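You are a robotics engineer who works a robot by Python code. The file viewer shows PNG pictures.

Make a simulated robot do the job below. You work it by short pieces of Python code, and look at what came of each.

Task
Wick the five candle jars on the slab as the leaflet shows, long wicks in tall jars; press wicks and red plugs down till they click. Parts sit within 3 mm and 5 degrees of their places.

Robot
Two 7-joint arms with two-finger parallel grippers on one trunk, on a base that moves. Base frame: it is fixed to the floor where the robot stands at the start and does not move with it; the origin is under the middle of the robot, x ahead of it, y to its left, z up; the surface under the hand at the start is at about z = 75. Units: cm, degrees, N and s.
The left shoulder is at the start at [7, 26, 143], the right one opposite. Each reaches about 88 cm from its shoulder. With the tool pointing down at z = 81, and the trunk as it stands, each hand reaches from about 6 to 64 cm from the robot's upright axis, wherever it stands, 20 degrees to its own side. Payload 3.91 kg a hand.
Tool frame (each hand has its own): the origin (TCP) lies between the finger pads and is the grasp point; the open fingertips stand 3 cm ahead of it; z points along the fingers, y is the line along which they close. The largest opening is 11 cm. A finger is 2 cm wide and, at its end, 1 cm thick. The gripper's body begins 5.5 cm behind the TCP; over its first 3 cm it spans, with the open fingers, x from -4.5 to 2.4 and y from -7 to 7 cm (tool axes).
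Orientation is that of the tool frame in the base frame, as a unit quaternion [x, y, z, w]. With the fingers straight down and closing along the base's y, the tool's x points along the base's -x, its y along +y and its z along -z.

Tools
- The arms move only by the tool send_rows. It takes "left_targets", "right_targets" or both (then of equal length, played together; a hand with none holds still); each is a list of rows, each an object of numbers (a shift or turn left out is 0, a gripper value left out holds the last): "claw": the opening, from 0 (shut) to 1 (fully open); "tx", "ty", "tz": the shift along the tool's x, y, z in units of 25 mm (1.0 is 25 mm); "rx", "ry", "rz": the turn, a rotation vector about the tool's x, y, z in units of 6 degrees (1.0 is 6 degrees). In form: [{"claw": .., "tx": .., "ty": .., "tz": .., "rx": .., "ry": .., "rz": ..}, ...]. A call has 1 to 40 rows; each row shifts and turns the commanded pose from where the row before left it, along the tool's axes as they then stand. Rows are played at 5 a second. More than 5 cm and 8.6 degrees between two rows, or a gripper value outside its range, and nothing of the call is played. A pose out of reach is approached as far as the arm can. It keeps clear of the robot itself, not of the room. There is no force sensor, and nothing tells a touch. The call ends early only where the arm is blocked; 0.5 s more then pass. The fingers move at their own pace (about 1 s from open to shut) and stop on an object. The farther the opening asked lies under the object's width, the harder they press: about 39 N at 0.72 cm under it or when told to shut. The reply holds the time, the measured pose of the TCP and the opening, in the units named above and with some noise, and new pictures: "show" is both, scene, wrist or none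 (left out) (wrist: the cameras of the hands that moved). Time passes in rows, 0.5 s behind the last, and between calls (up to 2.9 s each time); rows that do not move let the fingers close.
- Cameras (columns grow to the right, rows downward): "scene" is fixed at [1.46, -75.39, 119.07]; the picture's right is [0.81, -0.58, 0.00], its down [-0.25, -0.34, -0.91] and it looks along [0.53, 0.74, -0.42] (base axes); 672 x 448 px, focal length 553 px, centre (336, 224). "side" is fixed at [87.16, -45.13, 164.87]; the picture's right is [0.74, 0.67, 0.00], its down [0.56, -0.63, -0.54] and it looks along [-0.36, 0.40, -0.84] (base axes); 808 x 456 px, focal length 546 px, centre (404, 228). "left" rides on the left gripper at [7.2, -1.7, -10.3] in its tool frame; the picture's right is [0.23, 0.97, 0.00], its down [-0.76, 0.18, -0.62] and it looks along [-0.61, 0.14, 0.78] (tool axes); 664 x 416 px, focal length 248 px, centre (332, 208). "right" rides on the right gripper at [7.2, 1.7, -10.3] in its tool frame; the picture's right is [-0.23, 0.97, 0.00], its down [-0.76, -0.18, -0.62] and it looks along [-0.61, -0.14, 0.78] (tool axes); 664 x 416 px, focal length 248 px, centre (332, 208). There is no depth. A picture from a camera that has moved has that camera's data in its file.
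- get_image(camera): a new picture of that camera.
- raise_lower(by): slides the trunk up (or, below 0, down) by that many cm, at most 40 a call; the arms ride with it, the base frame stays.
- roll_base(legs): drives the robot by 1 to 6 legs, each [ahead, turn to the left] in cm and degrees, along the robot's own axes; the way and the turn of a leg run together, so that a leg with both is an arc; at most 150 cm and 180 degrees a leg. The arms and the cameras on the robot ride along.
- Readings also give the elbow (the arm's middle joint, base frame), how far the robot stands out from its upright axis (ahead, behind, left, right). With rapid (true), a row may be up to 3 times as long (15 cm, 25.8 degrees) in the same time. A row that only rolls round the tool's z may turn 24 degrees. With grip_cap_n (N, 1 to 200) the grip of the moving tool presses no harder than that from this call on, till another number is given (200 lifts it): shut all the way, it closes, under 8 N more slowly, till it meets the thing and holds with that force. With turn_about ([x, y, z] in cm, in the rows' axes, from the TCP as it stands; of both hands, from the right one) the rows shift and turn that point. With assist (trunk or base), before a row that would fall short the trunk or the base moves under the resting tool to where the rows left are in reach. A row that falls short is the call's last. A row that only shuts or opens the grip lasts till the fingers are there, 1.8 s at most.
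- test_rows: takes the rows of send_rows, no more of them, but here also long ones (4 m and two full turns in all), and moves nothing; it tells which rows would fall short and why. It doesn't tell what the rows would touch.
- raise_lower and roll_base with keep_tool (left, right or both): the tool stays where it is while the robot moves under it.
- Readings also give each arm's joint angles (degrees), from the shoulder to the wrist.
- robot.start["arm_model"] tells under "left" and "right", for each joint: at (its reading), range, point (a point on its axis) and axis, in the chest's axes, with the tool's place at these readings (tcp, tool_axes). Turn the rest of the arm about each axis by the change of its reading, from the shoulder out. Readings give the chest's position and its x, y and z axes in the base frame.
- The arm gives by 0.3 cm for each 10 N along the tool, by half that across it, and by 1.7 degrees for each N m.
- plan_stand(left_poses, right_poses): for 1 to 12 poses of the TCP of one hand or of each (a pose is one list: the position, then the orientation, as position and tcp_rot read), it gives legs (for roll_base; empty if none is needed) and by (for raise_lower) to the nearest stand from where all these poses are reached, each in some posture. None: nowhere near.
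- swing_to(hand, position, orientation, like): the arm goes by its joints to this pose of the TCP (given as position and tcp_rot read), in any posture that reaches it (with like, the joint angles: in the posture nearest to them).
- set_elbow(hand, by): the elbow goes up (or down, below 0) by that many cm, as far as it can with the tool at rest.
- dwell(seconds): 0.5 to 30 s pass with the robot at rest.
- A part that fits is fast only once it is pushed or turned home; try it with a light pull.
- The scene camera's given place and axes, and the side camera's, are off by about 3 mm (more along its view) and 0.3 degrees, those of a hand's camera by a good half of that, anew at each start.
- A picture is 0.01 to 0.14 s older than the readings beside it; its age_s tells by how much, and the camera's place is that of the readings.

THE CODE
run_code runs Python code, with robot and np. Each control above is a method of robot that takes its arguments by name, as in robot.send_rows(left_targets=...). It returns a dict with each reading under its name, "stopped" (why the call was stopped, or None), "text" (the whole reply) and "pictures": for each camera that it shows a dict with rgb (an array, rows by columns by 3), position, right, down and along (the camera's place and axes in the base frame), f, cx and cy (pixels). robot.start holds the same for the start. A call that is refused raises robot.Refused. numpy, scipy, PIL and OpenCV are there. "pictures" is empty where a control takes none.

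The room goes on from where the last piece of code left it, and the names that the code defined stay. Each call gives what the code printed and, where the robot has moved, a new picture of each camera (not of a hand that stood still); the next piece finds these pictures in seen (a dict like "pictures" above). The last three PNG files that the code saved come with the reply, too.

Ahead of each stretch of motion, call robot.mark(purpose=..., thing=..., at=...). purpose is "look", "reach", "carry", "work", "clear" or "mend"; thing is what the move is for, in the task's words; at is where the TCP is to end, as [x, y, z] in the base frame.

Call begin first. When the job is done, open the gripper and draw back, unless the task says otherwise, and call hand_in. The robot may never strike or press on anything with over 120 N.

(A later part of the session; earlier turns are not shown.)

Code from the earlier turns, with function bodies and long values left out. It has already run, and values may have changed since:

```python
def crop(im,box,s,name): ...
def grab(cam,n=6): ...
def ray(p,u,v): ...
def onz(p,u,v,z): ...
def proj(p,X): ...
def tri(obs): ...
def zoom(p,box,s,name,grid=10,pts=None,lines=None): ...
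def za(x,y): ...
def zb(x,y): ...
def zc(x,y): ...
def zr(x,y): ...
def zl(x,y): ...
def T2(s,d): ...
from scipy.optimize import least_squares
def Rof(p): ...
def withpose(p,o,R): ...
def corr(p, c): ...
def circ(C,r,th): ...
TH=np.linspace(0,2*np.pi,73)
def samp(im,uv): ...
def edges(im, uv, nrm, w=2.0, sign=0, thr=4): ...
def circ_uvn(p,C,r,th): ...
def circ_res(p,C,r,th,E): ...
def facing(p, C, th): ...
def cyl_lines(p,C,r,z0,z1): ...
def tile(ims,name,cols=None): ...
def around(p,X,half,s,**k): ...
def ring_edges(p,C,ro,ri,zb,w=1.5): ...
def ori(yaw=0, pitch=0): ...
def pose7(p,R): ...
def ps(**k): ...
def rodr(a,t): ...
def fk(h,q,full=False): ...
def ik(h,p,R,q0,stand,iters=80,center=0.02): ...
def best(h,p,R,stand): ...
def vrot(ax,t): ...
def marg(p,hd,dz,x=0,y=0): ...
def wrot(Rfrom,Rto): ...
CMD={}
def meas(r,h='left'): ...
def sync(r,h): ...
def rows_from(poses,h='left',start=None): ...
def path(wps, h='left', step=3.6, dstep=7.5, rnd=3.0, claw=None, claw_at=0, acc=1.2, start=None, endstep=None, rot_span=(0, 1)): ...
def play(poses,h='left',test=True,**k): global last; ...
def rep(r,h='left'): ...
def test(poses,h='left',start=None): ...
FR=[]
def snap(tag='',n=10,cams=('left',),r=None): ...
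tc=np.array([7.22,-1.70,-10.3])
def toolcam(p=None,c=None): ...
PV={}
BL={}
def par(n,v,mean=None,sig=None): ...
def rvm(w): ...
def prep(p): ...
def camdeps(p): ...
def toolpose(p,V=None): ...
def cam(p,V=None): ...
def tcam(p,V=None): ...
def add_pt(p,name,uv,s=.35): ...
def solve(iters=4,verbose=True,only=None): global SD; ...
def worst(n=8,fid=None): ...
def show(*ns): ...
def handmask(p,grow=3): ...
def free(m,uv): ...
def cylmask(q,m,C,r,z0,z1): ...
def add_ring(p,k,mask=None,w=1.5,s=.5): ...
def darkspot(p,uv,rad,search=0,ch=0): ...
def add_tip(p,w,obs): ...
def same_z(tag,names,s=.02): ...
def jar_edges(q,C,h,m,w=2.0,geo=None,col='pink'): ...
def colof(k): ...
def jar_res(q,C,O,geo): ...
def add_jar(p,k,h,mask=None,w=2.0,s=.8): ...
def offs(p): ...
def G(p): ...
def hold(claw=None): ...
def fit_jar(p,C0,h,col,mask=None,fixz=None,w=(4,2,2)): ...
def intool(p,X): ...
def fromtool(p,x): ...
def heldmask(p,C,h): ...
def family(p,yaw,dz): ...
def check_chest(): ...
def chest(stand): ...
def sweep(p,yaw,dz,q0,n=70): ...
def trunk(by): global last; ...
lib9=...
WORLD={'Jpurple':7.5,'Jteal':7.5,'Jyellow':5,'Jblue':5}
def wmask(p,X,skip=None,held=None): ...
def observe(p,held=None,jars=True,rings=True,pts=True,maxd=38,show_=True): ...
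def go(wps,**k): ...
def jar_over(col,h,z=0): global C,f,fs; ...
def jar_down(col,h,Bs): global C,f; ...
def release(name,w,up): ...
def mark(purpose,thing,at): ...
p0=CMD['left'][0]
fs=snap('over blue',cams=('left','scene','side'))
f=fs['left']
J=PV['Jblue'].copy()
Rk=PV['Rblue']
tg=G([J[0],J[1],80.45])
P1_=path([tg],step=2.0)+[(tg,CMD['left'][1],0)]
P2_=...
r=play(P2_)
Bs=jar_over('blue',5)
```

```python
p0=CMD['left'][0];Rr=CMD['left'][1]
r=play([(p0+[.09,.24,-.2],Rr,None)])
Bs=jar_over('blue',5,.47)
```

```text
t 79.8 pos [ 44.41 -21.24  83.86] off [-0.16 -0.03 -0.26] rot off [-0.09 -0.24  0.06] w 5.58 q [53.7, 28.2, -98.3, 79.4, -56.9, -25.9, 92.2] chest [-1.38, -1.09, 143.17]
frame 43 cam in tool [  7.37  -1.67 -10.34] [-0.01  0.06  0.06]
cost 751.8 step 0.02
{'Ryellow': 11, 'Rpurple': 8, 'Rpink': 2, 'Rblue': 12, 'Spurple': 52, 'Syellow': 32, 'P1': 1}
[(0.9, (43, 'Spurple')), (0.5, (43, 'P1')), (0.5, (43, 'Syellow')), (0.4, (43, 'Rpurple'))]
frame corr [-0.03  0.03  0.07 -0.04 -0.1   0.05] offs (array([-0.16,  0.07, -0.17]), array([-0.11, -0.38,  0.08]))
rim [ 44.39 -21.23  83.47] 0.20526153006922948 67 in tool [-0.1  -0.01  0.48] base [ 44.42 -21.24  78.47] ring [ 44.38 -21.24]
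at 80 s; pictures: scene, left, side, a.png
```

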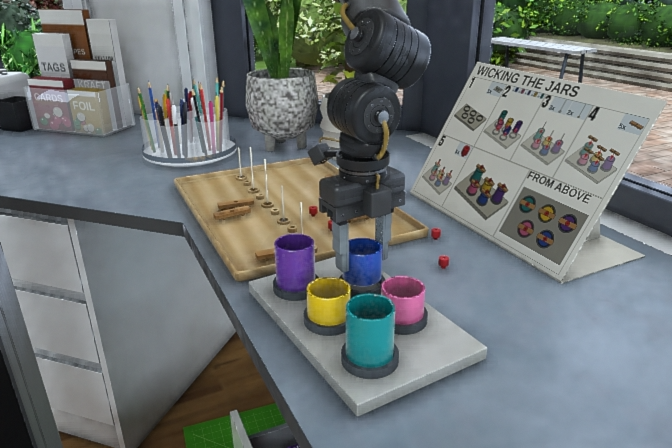

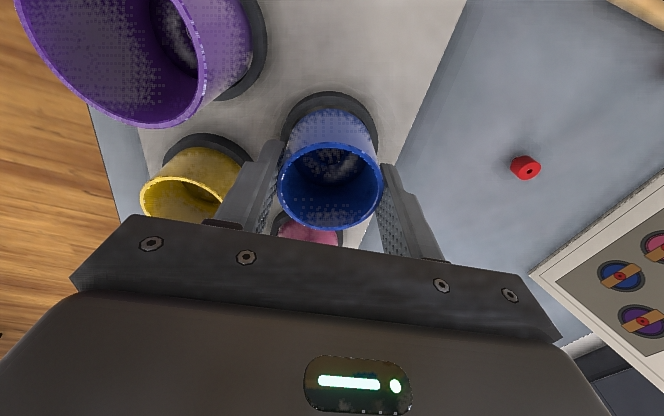

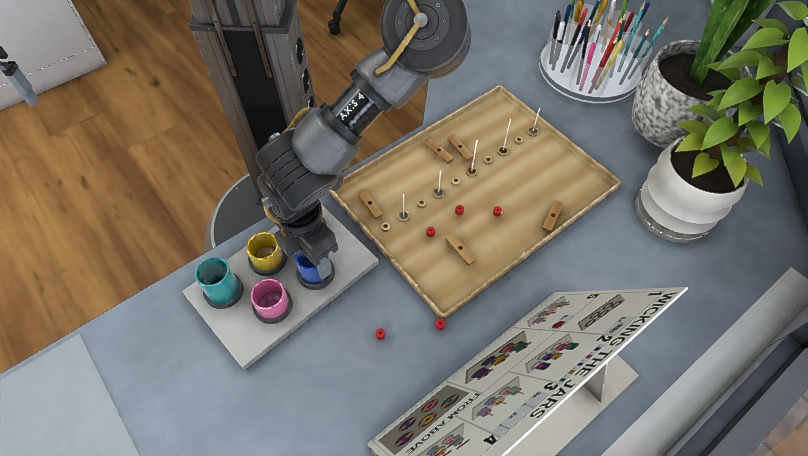

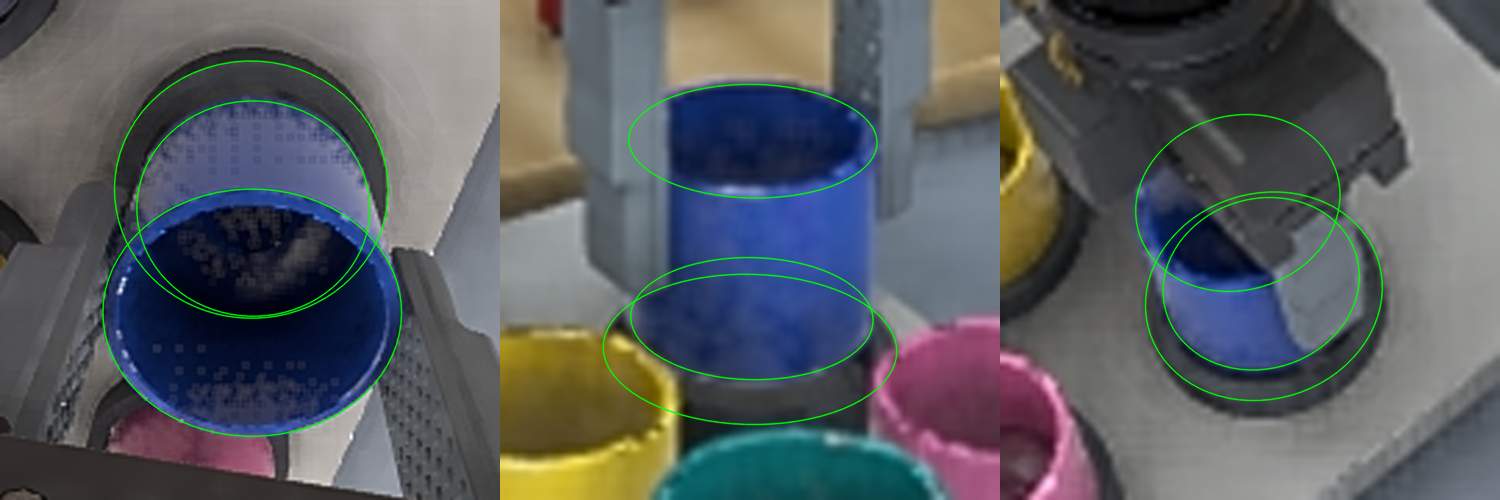

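```python
Bs[2]+=.06;C=jar_down('blue',5,Bs)
```

```text
t 81.3 pos [ 44.52 -21.18  82.27] off [-0.    0.03 -0.09] rot off [-0.09 -0.24  0.06] w 5.58 q [52.3, 27.1, -98.7, 75.8, -54.4, -25.3, 89.6] chest [-1.4, -1.08, 143.17]
frame 46 cam in tool [  7.34  -1.87 -10.28] [-0.1   0.03  0.04]
cost 779.7 step 0.022
{'Ryellow': 10, 'Rpurple': 9, 'Rpink': 5, 'Rblue': 12, 'Spurple': 41, 'Syellow': 23, 'P1': 1}
[(0.8, (46, 'Spurple')), (0.3, (46, 'Syellow')), (0.3, (46, 'Rpurple')), (0.3, (46, 'Ryellow'))]
frame corr [-0.02 -0.    0.04 -0.05 -0.07  0.02] offs (array([-0.1 ,  0.09, -0.05]), array([-0.17, -0.34,  0.05]))
rim [ 44.42 -21.22  81.82] 0.20509849528202775 67 in tool [-0.1  -0.    0.48] ring [ 44.38 -21.24] want z 81.85
at 81 s; pictures: scene, left, side
```

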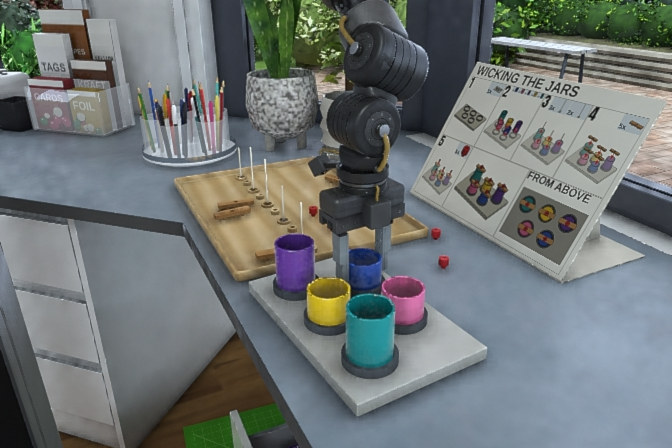

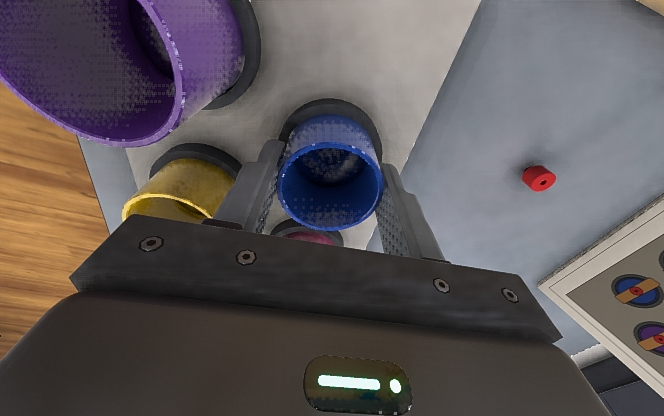

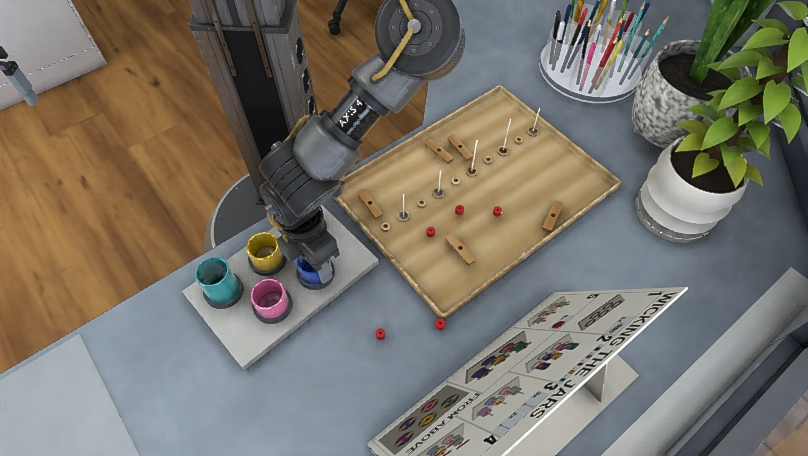

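```python
par('Sblue',[44.42,-21.22,81.85]);WORLD['Sblue']=5
# which of the two pose sources is the better one
D1=[];D2=[]
for p in FR:
    if p['cam']=='left' and sum(k[0]==p['id'] for k in BL)>2 and p['tag']!='start':
        tp,tR=toolpose(p);D1.append(p['tcp'][0]-tp);D2.append(p['o']-tR@tc-tp)
print(np.std(D1,0),np.std(D2,0),np.mean(D1,0),np.mean(D2,0))
show('W1t','W1b','W2t','W2b','W3t','W3b','W4t','W4b','W5t','W5b')
YW=-95
OFF=np.array([-.1,.25,-.25]);W=PV['W1t'].copy()
p0=CMD['left'][0]
P2_=go([p0+[0,0,6.2],G([W[0],W[1],88.5]),(G([W[0],W[1],87.0]),ori(YW))],rnd=2.5,claw=3.0,claw_at=.3)
print(len(P2_),test(P2_))
release('blue jar',7.6,4)
mark('reach','short wick for the pink jar',[W[0],W[1],83.6])
r=play(P2_)
fs=snap('over W1',cams=('left','scene','side'));f=fs['left']
for c in ('scene','side'):
    for k in ('Sblue',): add_jar(fs[c],k,WORLD[k],wmask(fs[c],PV[k],k))
observe(f)
g=cam(f);zoom(g,(260,40,400,220),6,'a.png',pts=[proj(g,PV['W1t']),proj(g,PV['W1b'])])
```

```text
[0.05 0.06 0.07] [0.04 0.04 0.07] [ 0.01 -0.03 -0.  ] [-0.02  0.03 -0.  ]
W1t [47.179, -0.695, 82.847] +- [0.09 0.11 0.11]
W1b [47.223, -0.729, 75.894] +- [0.09 0.13 0.15]
W2t [48.688, 8.161, 82.847] +- [0.09 0.12 0.11]
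W2b [48.651, 8.259, 75.781] +- [0.1  0.14 0.16]
W3t [50.248, 17.037, 85.341] +- [0.09 0.14 0.12]
W3b [50.184, 17.125, 75.857] +- [0.1  0.16 0.16]
W4t [51.709, 25.939, 85.341] +- [0.05 0.07 0.12]
W4b [51.764, 25.939, 75.942] +- [0.06 0.09 0.16]
W5t [53.232, 34.712, 82.847] +- [0.06 0.09 0.11]
W5b [53.276, 34.843, 75.845] +- [0.07 0.12 0.17]
11 every row is in reach
t 82.1 pos [ 44.5  -21.15  82.22] off [-0.02  0.06 -0.14] rot off [ 0.16 -0.01  0.06] w 7.63 q [52.3, 27.0, -98.6, 75.5, -54.7, -24.9, 89.5] chest [-1.38, -1.07, 143.17]
t 84.8 pos [47.   -0.83 87.04] off [-0.28  0.12 -0.21] rot off [-0.01 -0.32 -0.11] w 3.67 q [46.5, 57.7, -100.8, 107.3, -46.4, -34.0, 84.4] chest [-1.27, -0.98, 143.04]
frame 47 cam in tool [  7.24  -1.78 -10.38] [-0.05  0.14 -0.02]
cost 792.3 step 0.02
{'Rpurple': 8, 'P2': 1, 'P3': 1, 'P4': 1, 'B1': 1, 'B4': 1, 'H1': 1, 'H2': 1}
[(0.4, (47, 'P4')), (0.4, (47, 'Rpurple')), (0.2, (47, 'H1')), (0.2, (47, 'P3'))]
frame corr [ 0.04 -0.05  0.03 -0.03 -0.01 -0.01] offs (array([-0.27,  0.08, -0.14]), array([-0.05, -0.38, -0.09]))
at 85 s; pictures: scene, left, side, a.png
```

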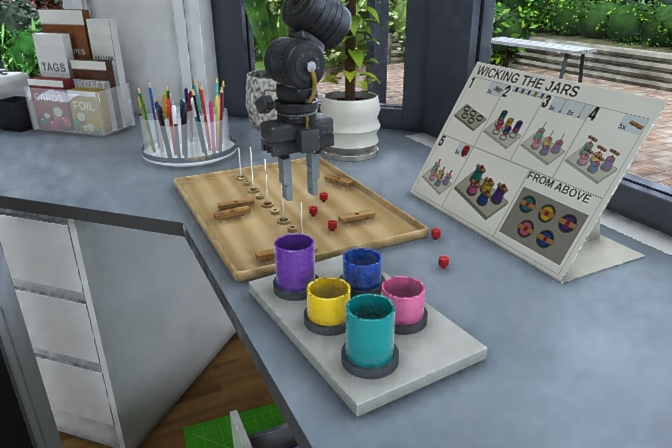

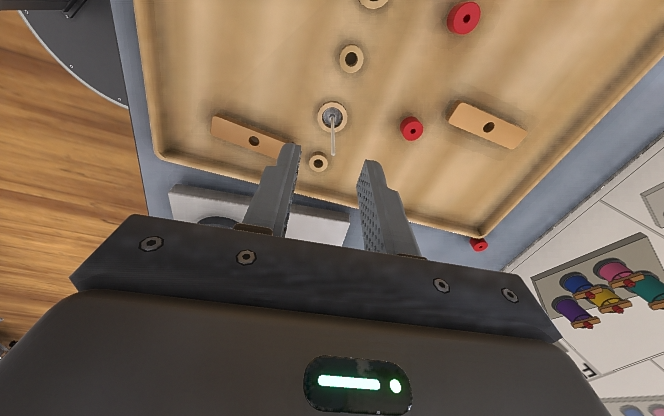

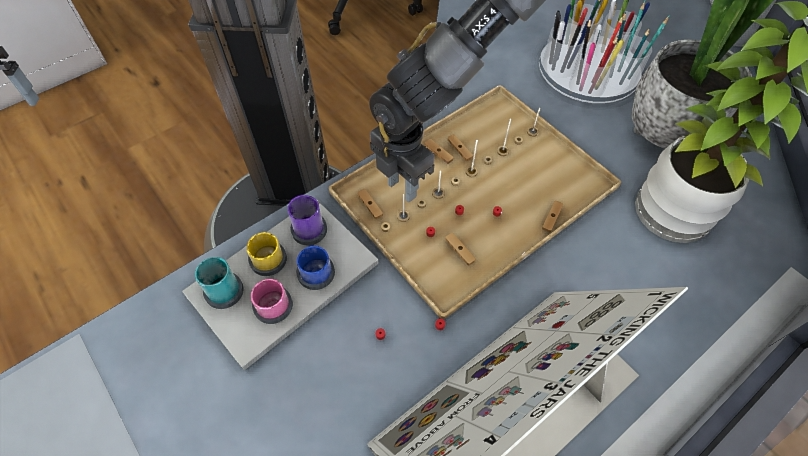

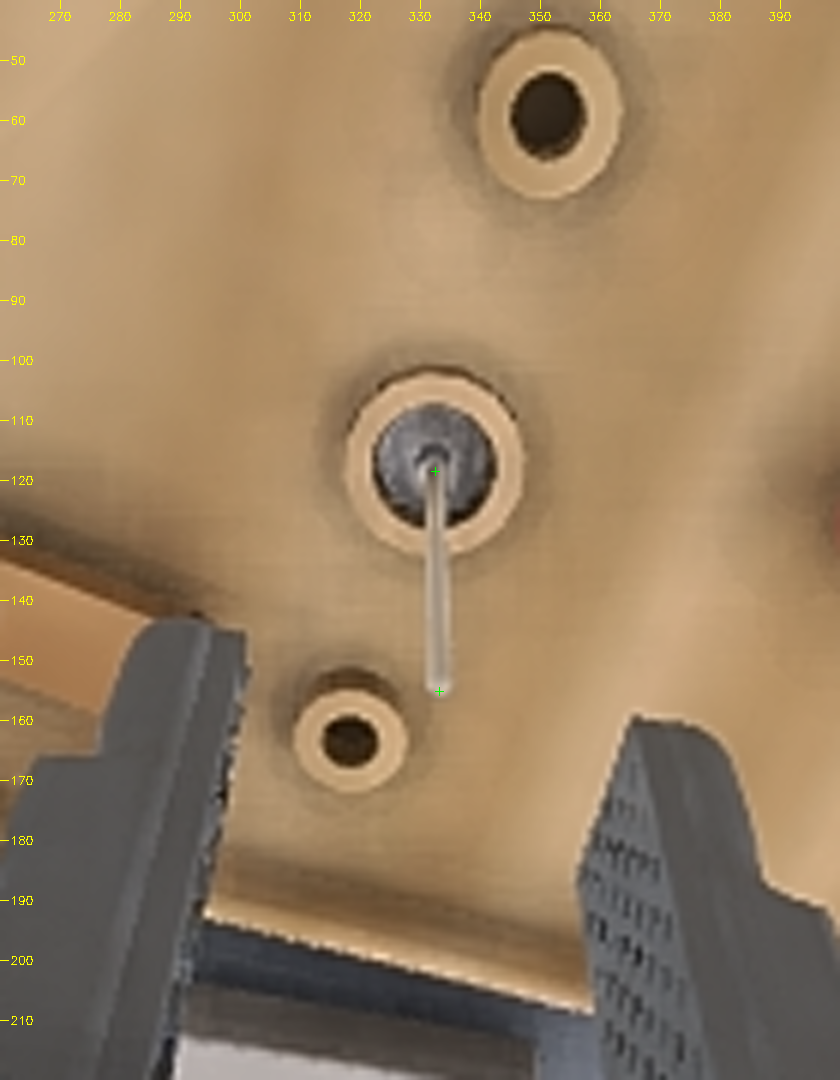

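```python
def wick_xy(k): return (PV[k+'t'][:2]*.7+PV[k+'b'][:2]*.3)
add_pt(f,'W1t',(333.2,154.2),.7);add_pt(f,'W1b',(332.4,118.3),.7);solve(2);show('W1t','W1b')
OFF=np.array([-.22,.1,-.17]);W=wick_xy('W1');S=PV['Spink']
tg=G([W[0],W[1],83.65])
P1_=path([tg],step=2.0)+[(tg,CMD['left'][1],0)]
r=play(P1_,grip_cap_n=200)
fg=snap('grip W1');observe(fg)
g=cam(fg);zoom(g,(260,60,400,220),6,'a.png',pts=[proj(g,PV['W1t']),proj(g,PV['W1b'])])
print(intool(fg,PV['W1t']),intool(fg,PV['W1b']))
```

```text
cost 792.5 step 0.02
W1t [47.172, -0.644, 82.814] +- [0.05 0.05 0.1 ]
W1b [47.206, -0.712, 75.869] +- [0.05 0.06 0.12]
t 86.9 pos [47.16 -0.5  83.6 ] off [-0.24  0.26 -0.22] rot off [ 0.    0.   -0.27] w 0.13 q [43.1, 55.5, -101.0, 100.7, -40.7, -32.1, 78.9] chest [-1.27, -1.03, 143.04]
frame 50 cam in tool [  7.23  -1.67 -10.37] [-0.12 -0.01  0.08]
cost 794.7 step 0.02
{'P3': 1, 'P4': 1, 'B1': 1, 'B4': 1, 'H2': 1}
[(0.4, (50, 'B1')), (0.4, (50, 'P3')), (0.3, (50, 'P4')), (0.2, (50, 'B4'))]
frame corr [ 0.08 -0.04  0.06 -0.01 -0.04  0.01] offs (array([-0.15,  0.22, -0.12]), array([-0.05, -0.06, -0.31]))
[-0.1  -0.08  0.89] [-0.16 -0.05  7.84]
at 87 s; pictures: scene, left, side, a.png
```

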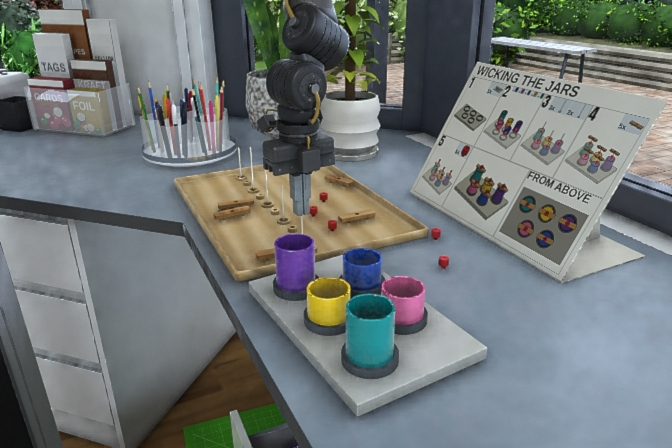

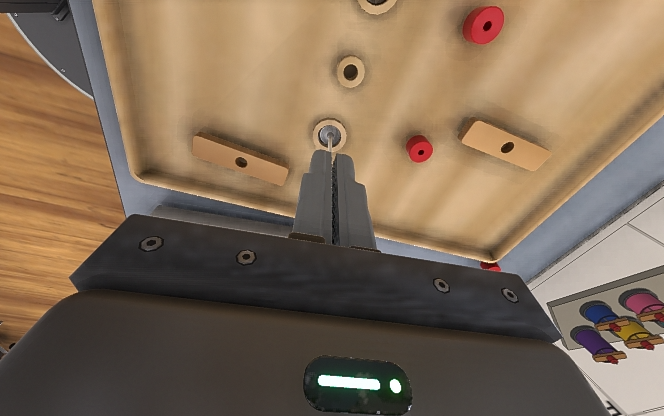

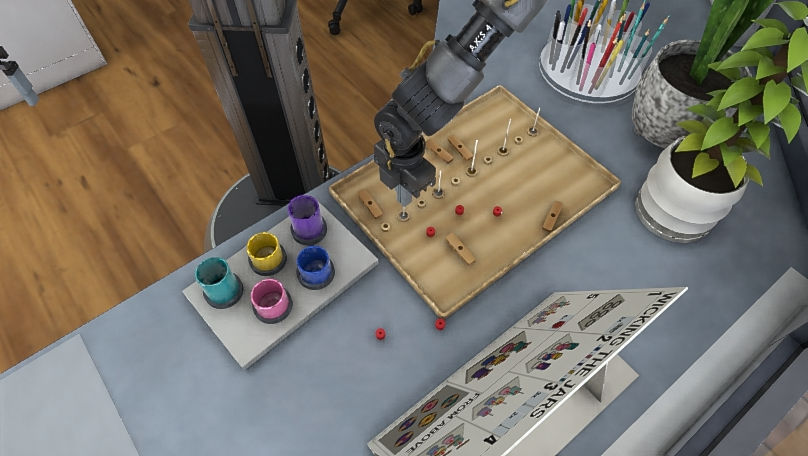

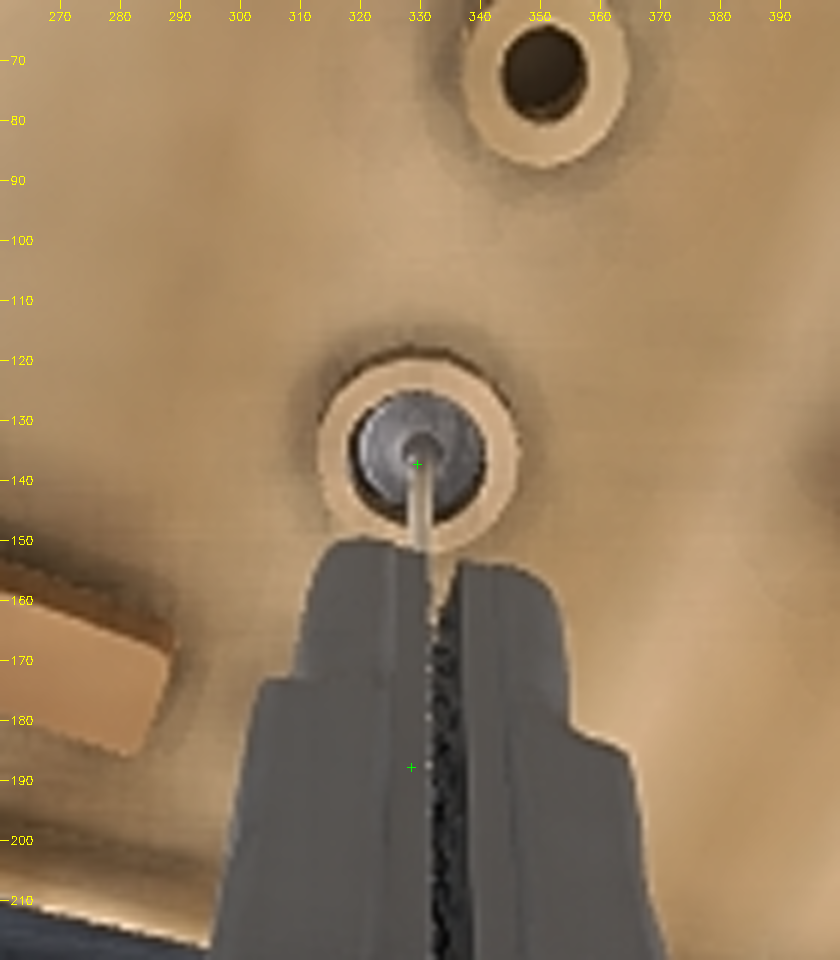

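```python
tabz=toolpose(fg)[0][2]-75.35;print('tab bottom in tool',tabz)
S=PV['Spink'];OFF=np.array([-.12,.15,-.2]);p0=CMD['left'][0]
mark('carry','short wick for the pink jar',[S[0],S[1],85.6])
r=play(go([p0+[0,0,8.3],G([S[0],S[1],91.9]),G([S[0],S[1],87.7])],rnd=1.8,step=3.2,acc=.9))
fs=snap('W1 over pink',cams=('left','scene','side'));f=fs['left'];prep(f)
tp,tR=toolpose(f)
observe(f,held=(tp,1.1,tp[2]-tabz,tp[2]));show('Spink')
g=cam(f);tp,tR=toolpose(f)
zoom(g,(280,90,380,200),9,'a.png',lines=[proj(g,circ(fromtool(f,[-.16,0,tabz-.25]),.8,TH)),proj(g,circ(PV['Spink']-[0,0,4.4],.87,TH))])
```

```text
tab bottom in tool 8.349720713074305
t 91.5 pos [ 43.66 -30.64  87.85] off [-0.09  0.22 -0.05] rot off [ 0.    0.   -0.27] w 0.13 q [61.0, 16.7, -98.0, 66.9, -63.0, -18.6, 94.0] chest [-1.45, -1.14, 143.13]
frame 51 cam in tool [  7.36  -1.76 -10.36] [-0.13  0.09 -0.07]
cost 847.1 step 0.02
{'Rteal': 19, 'Ryellow': 10, 'Rpink': 14, 'Rblue': 6, 'Spink': 59, 'Steal': 59, 'Syellow': 59, 'Sblue': 41, 'P1': 1}
[(0.5, (51, 'Syellow')), (0.5, (51, 'Sblue')), (0.5, (51, 'Steal')), (0.5, (51, 'P1'))]
frame corr [-0.08  0.02 -0.01  0.05  0.02 -0.  ] offs (array([-0.19,  0.31, -0.02]), array([ 0.  ,  0.  , -0.24]))
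Spink [43.636, -30.719, 81.845] +- [0.02 0.03 0.07]
at 92 s; pictures: scene, left, side, a.png
```

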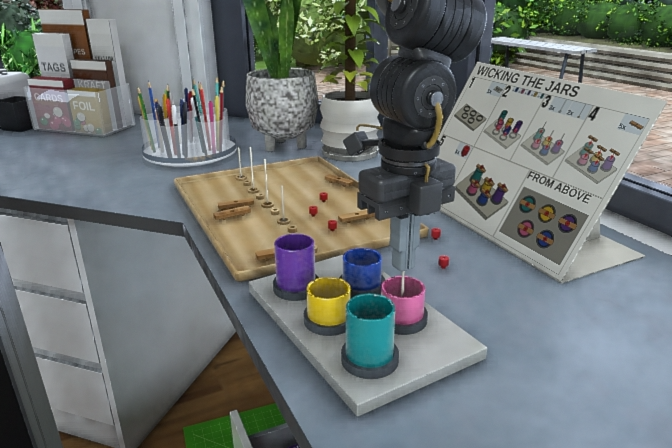

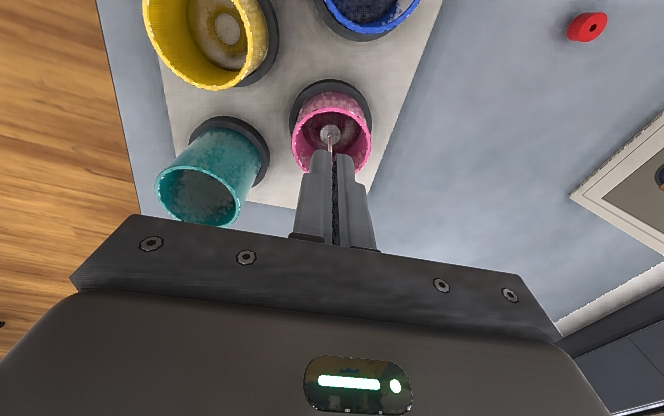

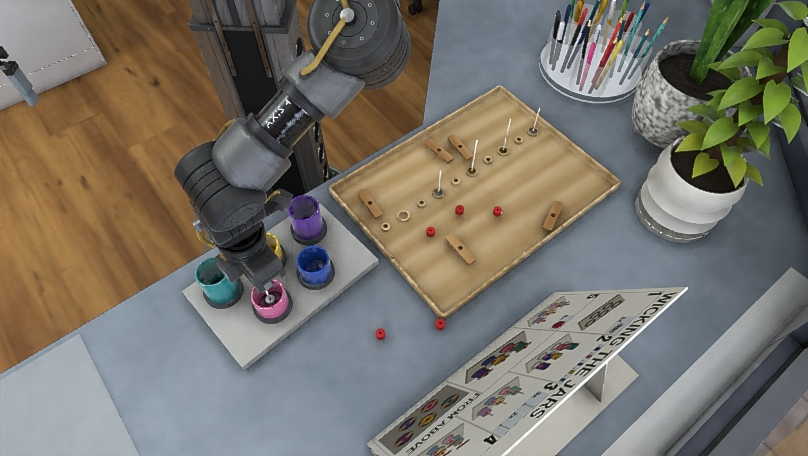

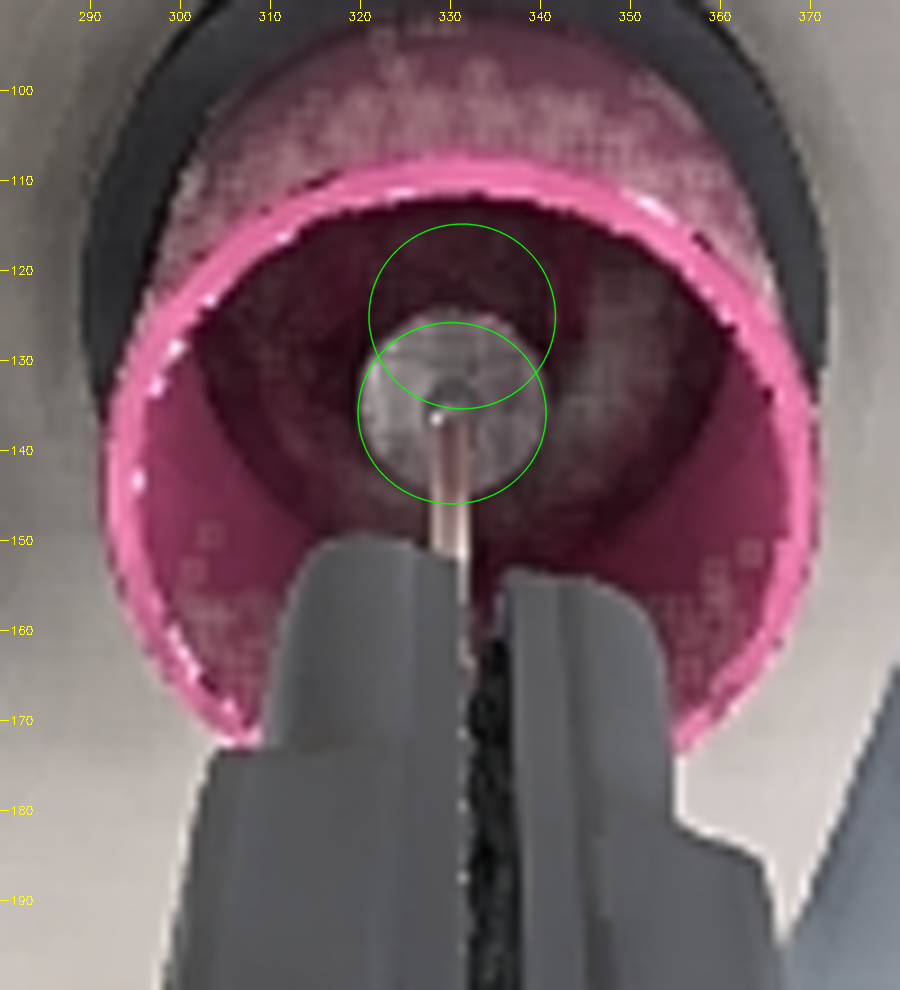

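```python
def fit_tab(p,z,x0=(-.1,0),r0=.8,sign=0,w=(2.5,1.5)):
    # tab outline in the tool frame, at mid thickness
    q=tcam(p);x=np.array([*x0,r0]);th=np.linspace(0,2*np.pi,36,endpoint=False);th=th[np.abs(th-np.pi-.0)>.55]
    for ww in w:
        uv,n=circ_uvn(q,[x[0],x[1],z],x[2],th);E,ok,g=edges(p['f32'],uv,n,ww,thr=6);ok&=free(handmask(p,1),E)
        s=least_squares(lambda x:np.concatenate([circ_res(q,[x[0],x[1],z],x[2],th[ok],E[ok]),[(x[2]-r0)*10]]),x,loss='cauchy',f_scale=.4);x=s.x
    p.setdefault('E',{})['tab']=E[ok];return x,ok.sum(),np.median(np.abs(s.fun))
x,n,e=fit_tab(f,tabz-.12);print(x,n,e,fit_tab(fg,tabz-.12))
T=fromtool(f,[x[0],x[1],tabz]);print('tab',T,'jar',PV['Spink'],'ring',PV['Rpink'])
g=cam(f)
ims=[zoom(g,(180,0,280,80),8,None,lines=[proj(g,circ([*PV['Syellow'][:2],77.7],r,TH)) for r in (.87,1.3)]),zoom(g,(305,105,355,155),13,None,pts=f['E']['tab'])]
tile(ims,'a.png')
ims=[around(cam(fs[c]),T+[0,0,1.5],24,14,lines=[proj(cam(fs[c]),[T,fromtool(f,[-.1,0,3])]),proj(cam(fs[c]),circ(T+[0,0,.1],.8,TH))]) for c in ('scene','side')];tile(ims,'b.png')
```

```text
[-0.11  0.    0.8 ] 29 0.12223906456491532 (array([-0.19,  0.03,  0.82]), np.int64(28), np.float64(0.3604662811818779))
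tab [ 43.55 -30.66  79.53] jar [ 43.64 -30.72  81.84] ring [ 43.56 -30.7 ]
at 92 s; pictures: a.png, b.png
```

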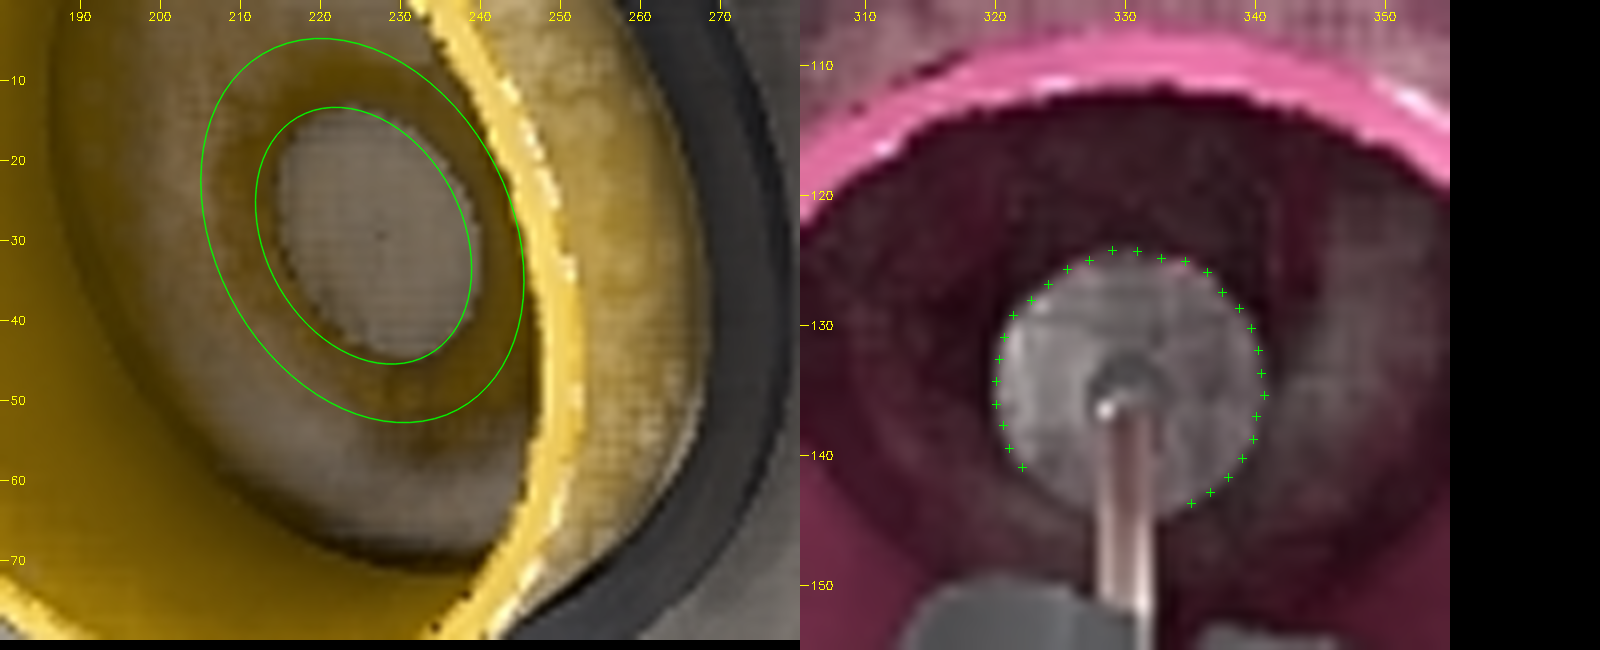

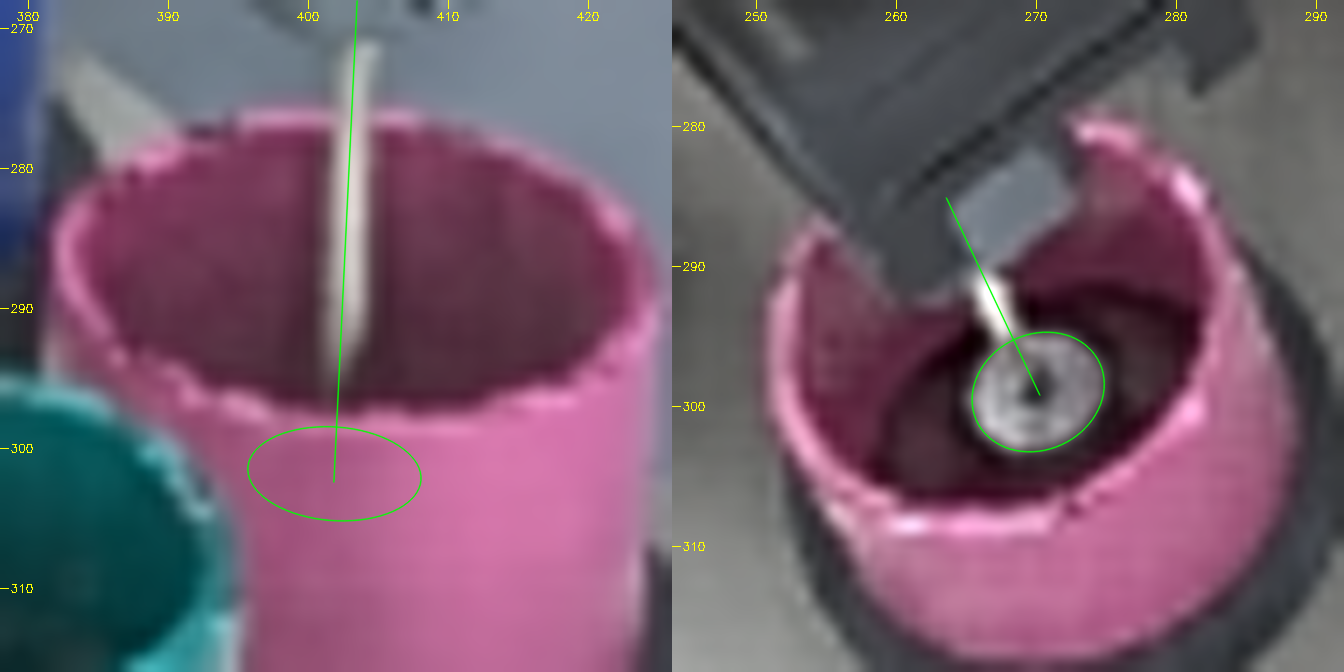

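```python
def quick(tag):
    p=snap(tag,n=6);prep(p);return p
S=PV['Spink'];d=np.array([*(S[:2]-T[:2]),0]);p0=CMD['left'][0]+d;Rr=CMD['left'][1];z0=toolpose(f)[0][2]
mark('work','press the short wick into the pink jar',[S[0],S[1],85.5])
for zs in ((.4,1.0,1.6,2.05),(2.45,),(2.85,)):
    r=play([(p0-[0,0,z],Rr,None) for z in zs])
    p=quick('press W1');tp,tR=toolpose(p);x,n,e=fit_tab(p,tabz-.12)
    C,e2,n2=fit_jar(p,PV['Spink'],5,'pink')
    print('cmd',zs[-1],'moved',z0-tp[2],'tab bottom',tp[2]-tabz,'tab in tool',x,n,'rim',C,'rim in tool',intool(p,C),'offs',offs(p))
zoom(p,(280,100,380,200),9,'a.png')
```

```text
t 92.6 pos [ 43.79 -30.6   85.81] off [-0.04  0.32 -0.04] rot off [ 0.08  0.08 -0.27] w 0.13 q [59.2, 15.0, -98.8, 61.9, -60.2, -17.6, 90.7] chest [-1.46, -1.16, 143.13]
frame 54 cam in tool [  7.26  -1.94 -10.14] [-0.2   0.03 -0.09]
cmd 2.05 moved 2.141710451364048 tab bottom 77.38464670378842 tab in tool [-0.1  -0.01  0.8 ] 29 rim [ 43.63 -30.63  81.92] rim in tool [-0.06 -0.03  3.81] offs (array([-0.16,  0.34, -0.12]), array([-0.  ,  0.08, -0.24]))
t 93.2 pos [ 43.68 -30.77  85.55] off [-0.15  0.15  0.1 ] rot off [ 0.08  0.08 -0.27] w 0.13 q [59.1, 14.7, -98.9, 61.0, -60.0, -17.2, 90.1] chest [-1.63, -0.96, 143.18]
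frame 55 cam in tool [  7.36  -1.72 -10.39] [-0.04  0.04 -0.1 ]
cmd 2.45 moved 2.28207147867316 tab bottom 77.24428567647931 tab in tool [-0.11 -0.01  0.8 ] 25 rim [ 43.64 -30.79  81.88] rim in tool [-0.1  -0.02  3.71] offs (array([-0.15,  0.22,  0.14]), array([ 0.08,  0.1 , -0.24]))
t 93.7 pos [ 43.67 -30.78  85.55] off [-0.16  0.14  0.5 ] rot off [ 0.16 -0.01 -0.27] w 0.13 q [59.0, 14.5, -98.9, 60.6, -60.0, -17.2, 89.9] chest [-1.57, -0.98, 143.28]
frame 56 cam in tool [  7.37  -1.71 -10.37] [-0.09  0.02 -0.11]
cmd 2.85 moved 2.2894491792959712 tab bottom 77.2369079758565 tab in tool [-0.12 -0.    0.8 ] 25 rim [ 43.65 -30.79  81.87] rim in tool [-0.1  -0.01  3.71] offs (array([-0.16,  0.21,  0.54]), array([ 0.13,  0.01, -0.24]))
at 94 s; pictures: scene, left, side, a.png
```

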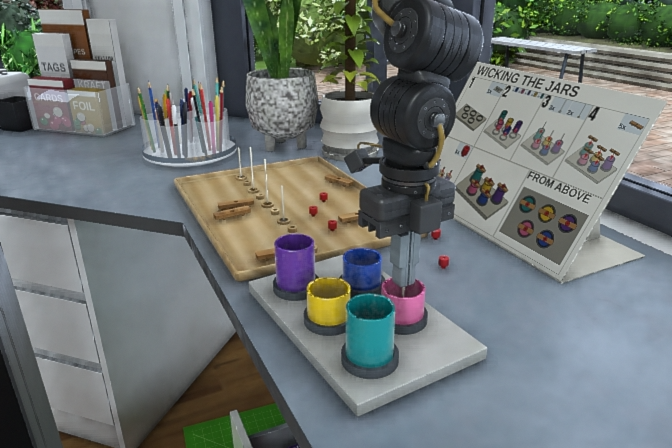

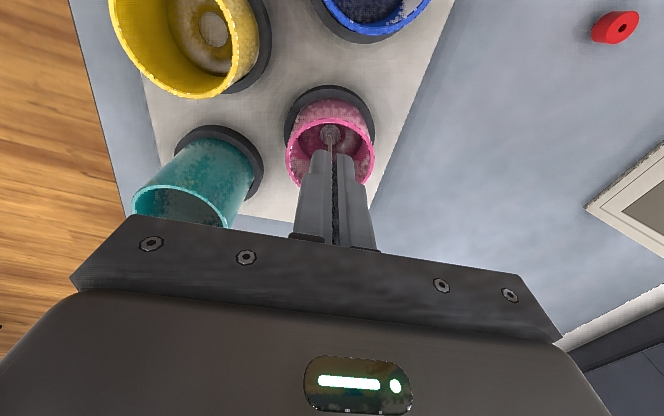

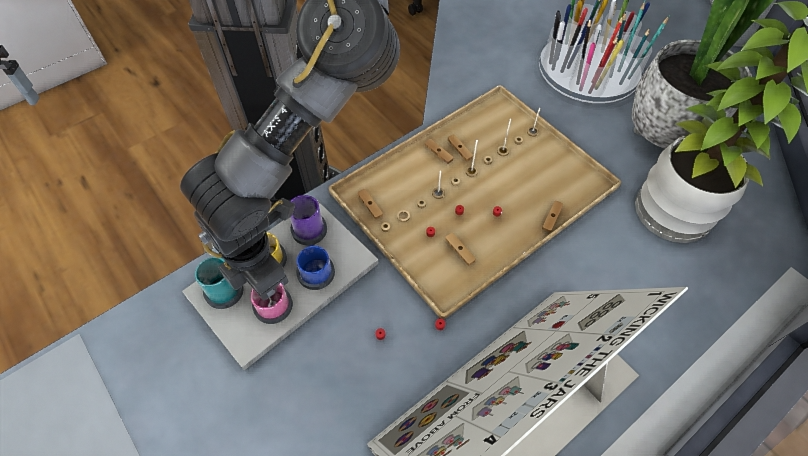

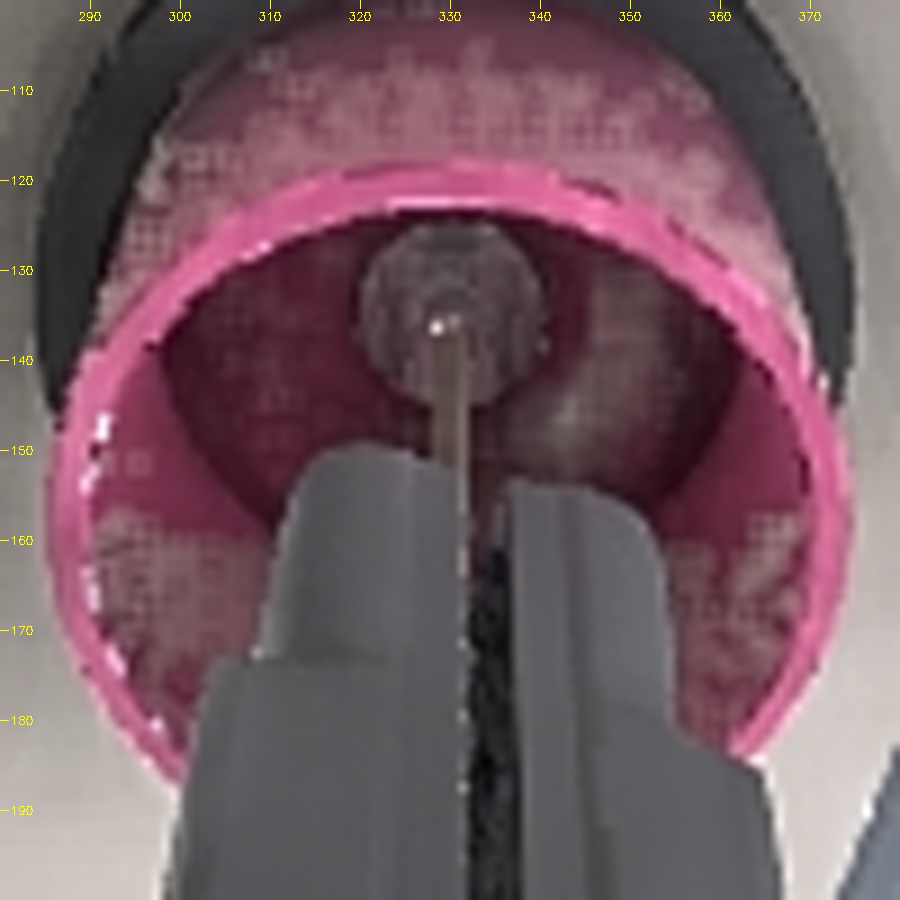

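```python
mark('work','light pull on the wick in the pink jar',[S[0],S[1],86.0])
r=play([(p0-[0,0,2.3],Rr,None),(p0-[0,0,1.75],Rr,None)])
p=quick('pull W1');tp,tR=toolpose(p);x,n,e=fit_tab(p,tabz-.12)
C,e2,n2=fit_jar(p,PV['Spink']+[0,0,.2],5,'pink')
print('moved',z0-tp[2],'tab bottom',tp[2]-tabz,'tab in tool',x,n,'rim',C,e2,'rim in tool',intool(p,C),'offs',offs(p))
zoom(p,(280,100,380,200),9,'a.png')
```

```text
t 94.5 pos [ 43.69 -30.67  86.02] off [-0.14  0.25 -0.13] rot off [ 0.01  0.16 -0.27] w 0.13 q [59.3, 15.0, -98.4, 62.0, -60.7, -17.7, 90.7] chest [-1.48, -1.06, 143.2]
frame 57 cam in tool [  7.22  -1.69 -10.24] [0.1  0.03 0.06]
moved 1.8921925937680015 tab bottom 77.63416456138447 tab in tool [-0.11 -0.02  0.8 ] 25 rim [ 43.67 -30.77  82.26] 0.24605846314827262 rim in tool [-0.11 -0.    3.72] offs (array([-0.14,  0.25, -0.17]), array([ 0.08,  0.14, -0.3 ]))
at 94 s; pictures: scene, left, side, a.png
```

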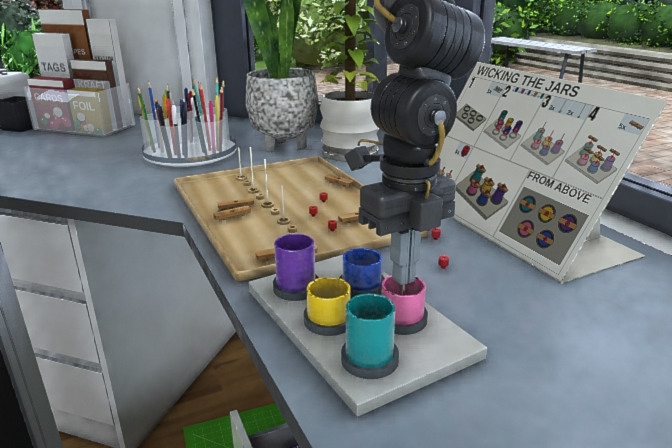

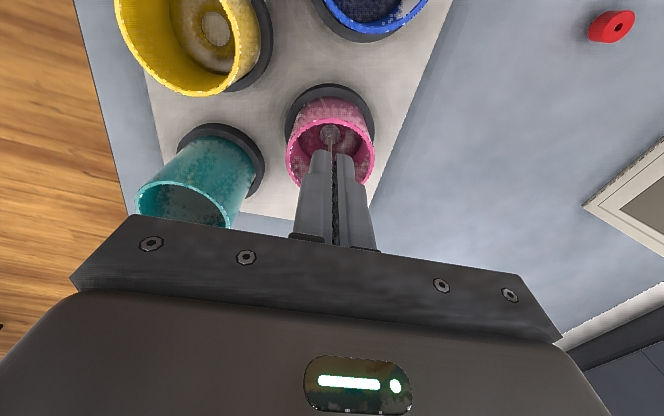

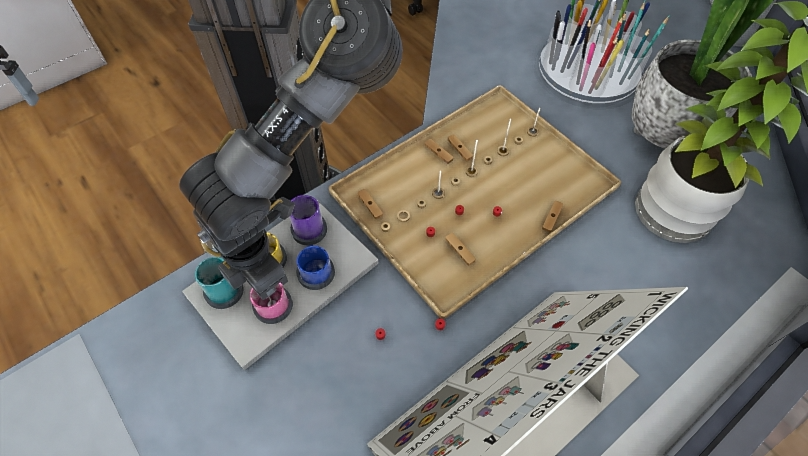

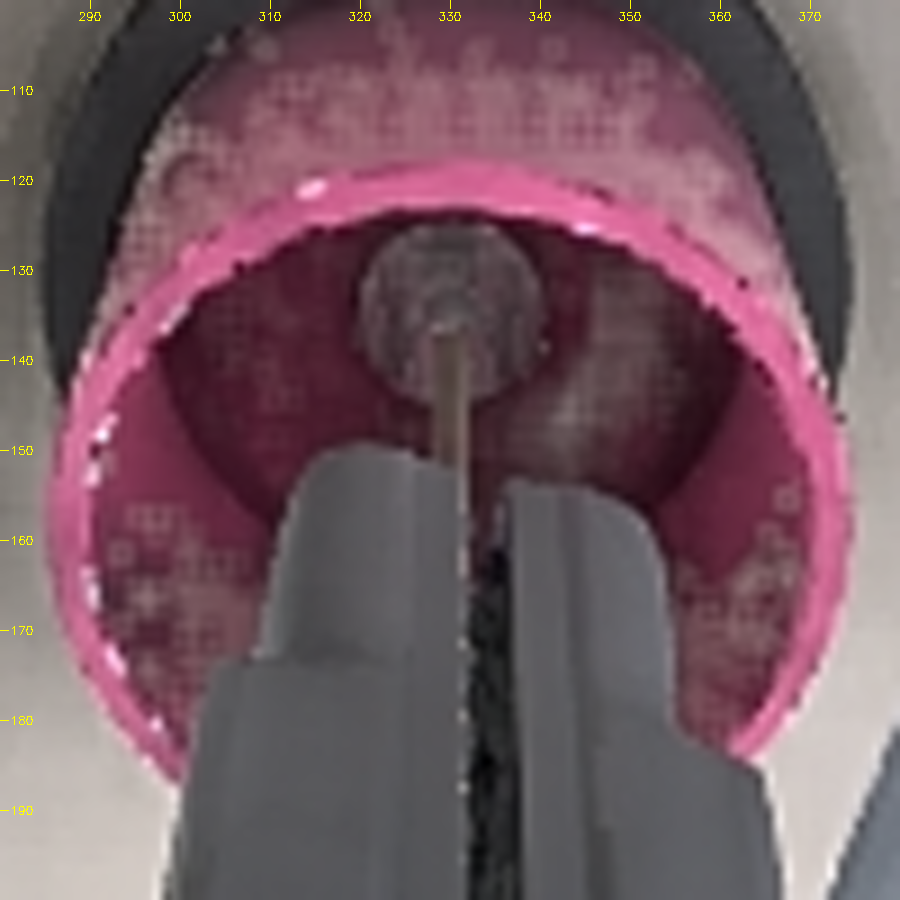

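```python
CUR={c:'S'+c for c in ['pink','purple','teal','yellow','blue']}
exec(lib9[lib9.index('def wmask'):].replace("if 'S'+k[1:] in WORLD: cylmask(q,m,PV['S'+k[1:]],3.0,77.9,PV['S'+k[1:]][2])","cylmask(q,m,PV[CUR[k[1:]]],3.0,77.9,PV[CUR[k[1:]]][2])"))
def renew(col):
    o=CUR[col];n=o+'+';h=WORLD.pop(o);par(n,PV[o]);WORLD[n]=h;CUR[col]=n
    BL[('con',n)]=([o,n],lambda V:(V[n]-V[o])/[.08,.08,.01])
def JP(col): return PV[CUR[col]].copy()
def wick_next(k,name,hi=88.6,up=4.2,yaw=-95,over=4.15,via=[]):
    global fs,f
    W=PV[k+'t'].copy();p0=CMD['left'][0]
    P2_=go([p0+[0,0,up]]+via+[G([W[0],W[1],max(hi,W[2]+over+.8)]),(G([W[0],W[1],W[2]+over]),ori(yaw))],rnd=2.0,rot_span=(.15,.9))
    t=test(P2_);assert 'every' in t,t
    mark('reach',name,[W[0],W[1],W[2]+.8])
    r=play(P2_)
    fs=snap('over '+k,cams=('left','scene','side'));f=fs['left']
    observe(f)
    g=cam(f);zoom(g,(290,80,380,180),7,'a.png',pts=[proj(g,PV[k+'t']),proj(g,PV[k+'b'])])
    print(intool(f,PV[k+'t']),intool(f,PV[k+'b']))
r=play([(p0-[0,0,2.22],Rr,None)])
release('short wick in the pink jar',3.0,4);renew('pink')
OFF=np.array([-.18,.2,-.15])
wick_next('W2','short wick for the yellow jar',hi=89.5)
```

```text
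t 94.9 pos [ 43.7  -30.68  85.66] off [-0.13  0.24 -0.02] rot off [ 0.01  0.16 -0.27] w 0.13 q [59.0, 14.8, -98.5, 61.1, -60.3, -17.4, 90.1] chest [-1.48, -1.07, 143.22]
t 95.7 pos [ 43.8  -30.77  85.49] off [-0.03  0.15 -0.19] rot off [ 0.08  0.08 -0.27] w 3.02 q [58.9, 14.6, -98.6, 60.7, -60.1, -17.4, 89.9] chest [-1.44, -1.11, 143.21]
t 99.9 pos [48.92  7.99 86.71] off [ 0.06  0.01 -0.39] rot off [-0.01 -0.32 -0.27] w 3.02 q [40.7, 68.6, -103.9, 107.7, -32.5, -30.8, 70.4] chest [-1.44, -1.03, 143.2]
frame 58 cam in tool [  7.38  -1.74 -10.31] [-0.1  -0.05 -0.18]
cost 847.3 step 0.02
{'P4': 1, 'P5': 1, 'B4': 1, 'H2': 1, 'H3': 1}
[(0.4, (58, 'H2')), (0.2, (58, 'H3')), (0.1, (58, 'B4')), (0.0, (58, 'P5'))]
frame corr [-0.06 -0.01 -0.01 -0.    0.04 -0.01] offs (array([-0.02,  0.07, -0.39]), array([-0.06, -0.21, -0.24]))
[ 0.11 -0.18  3.91] [ 0.2  -0.25 10.96]
at 100 s; pictures: scene, left, side, a.png
```

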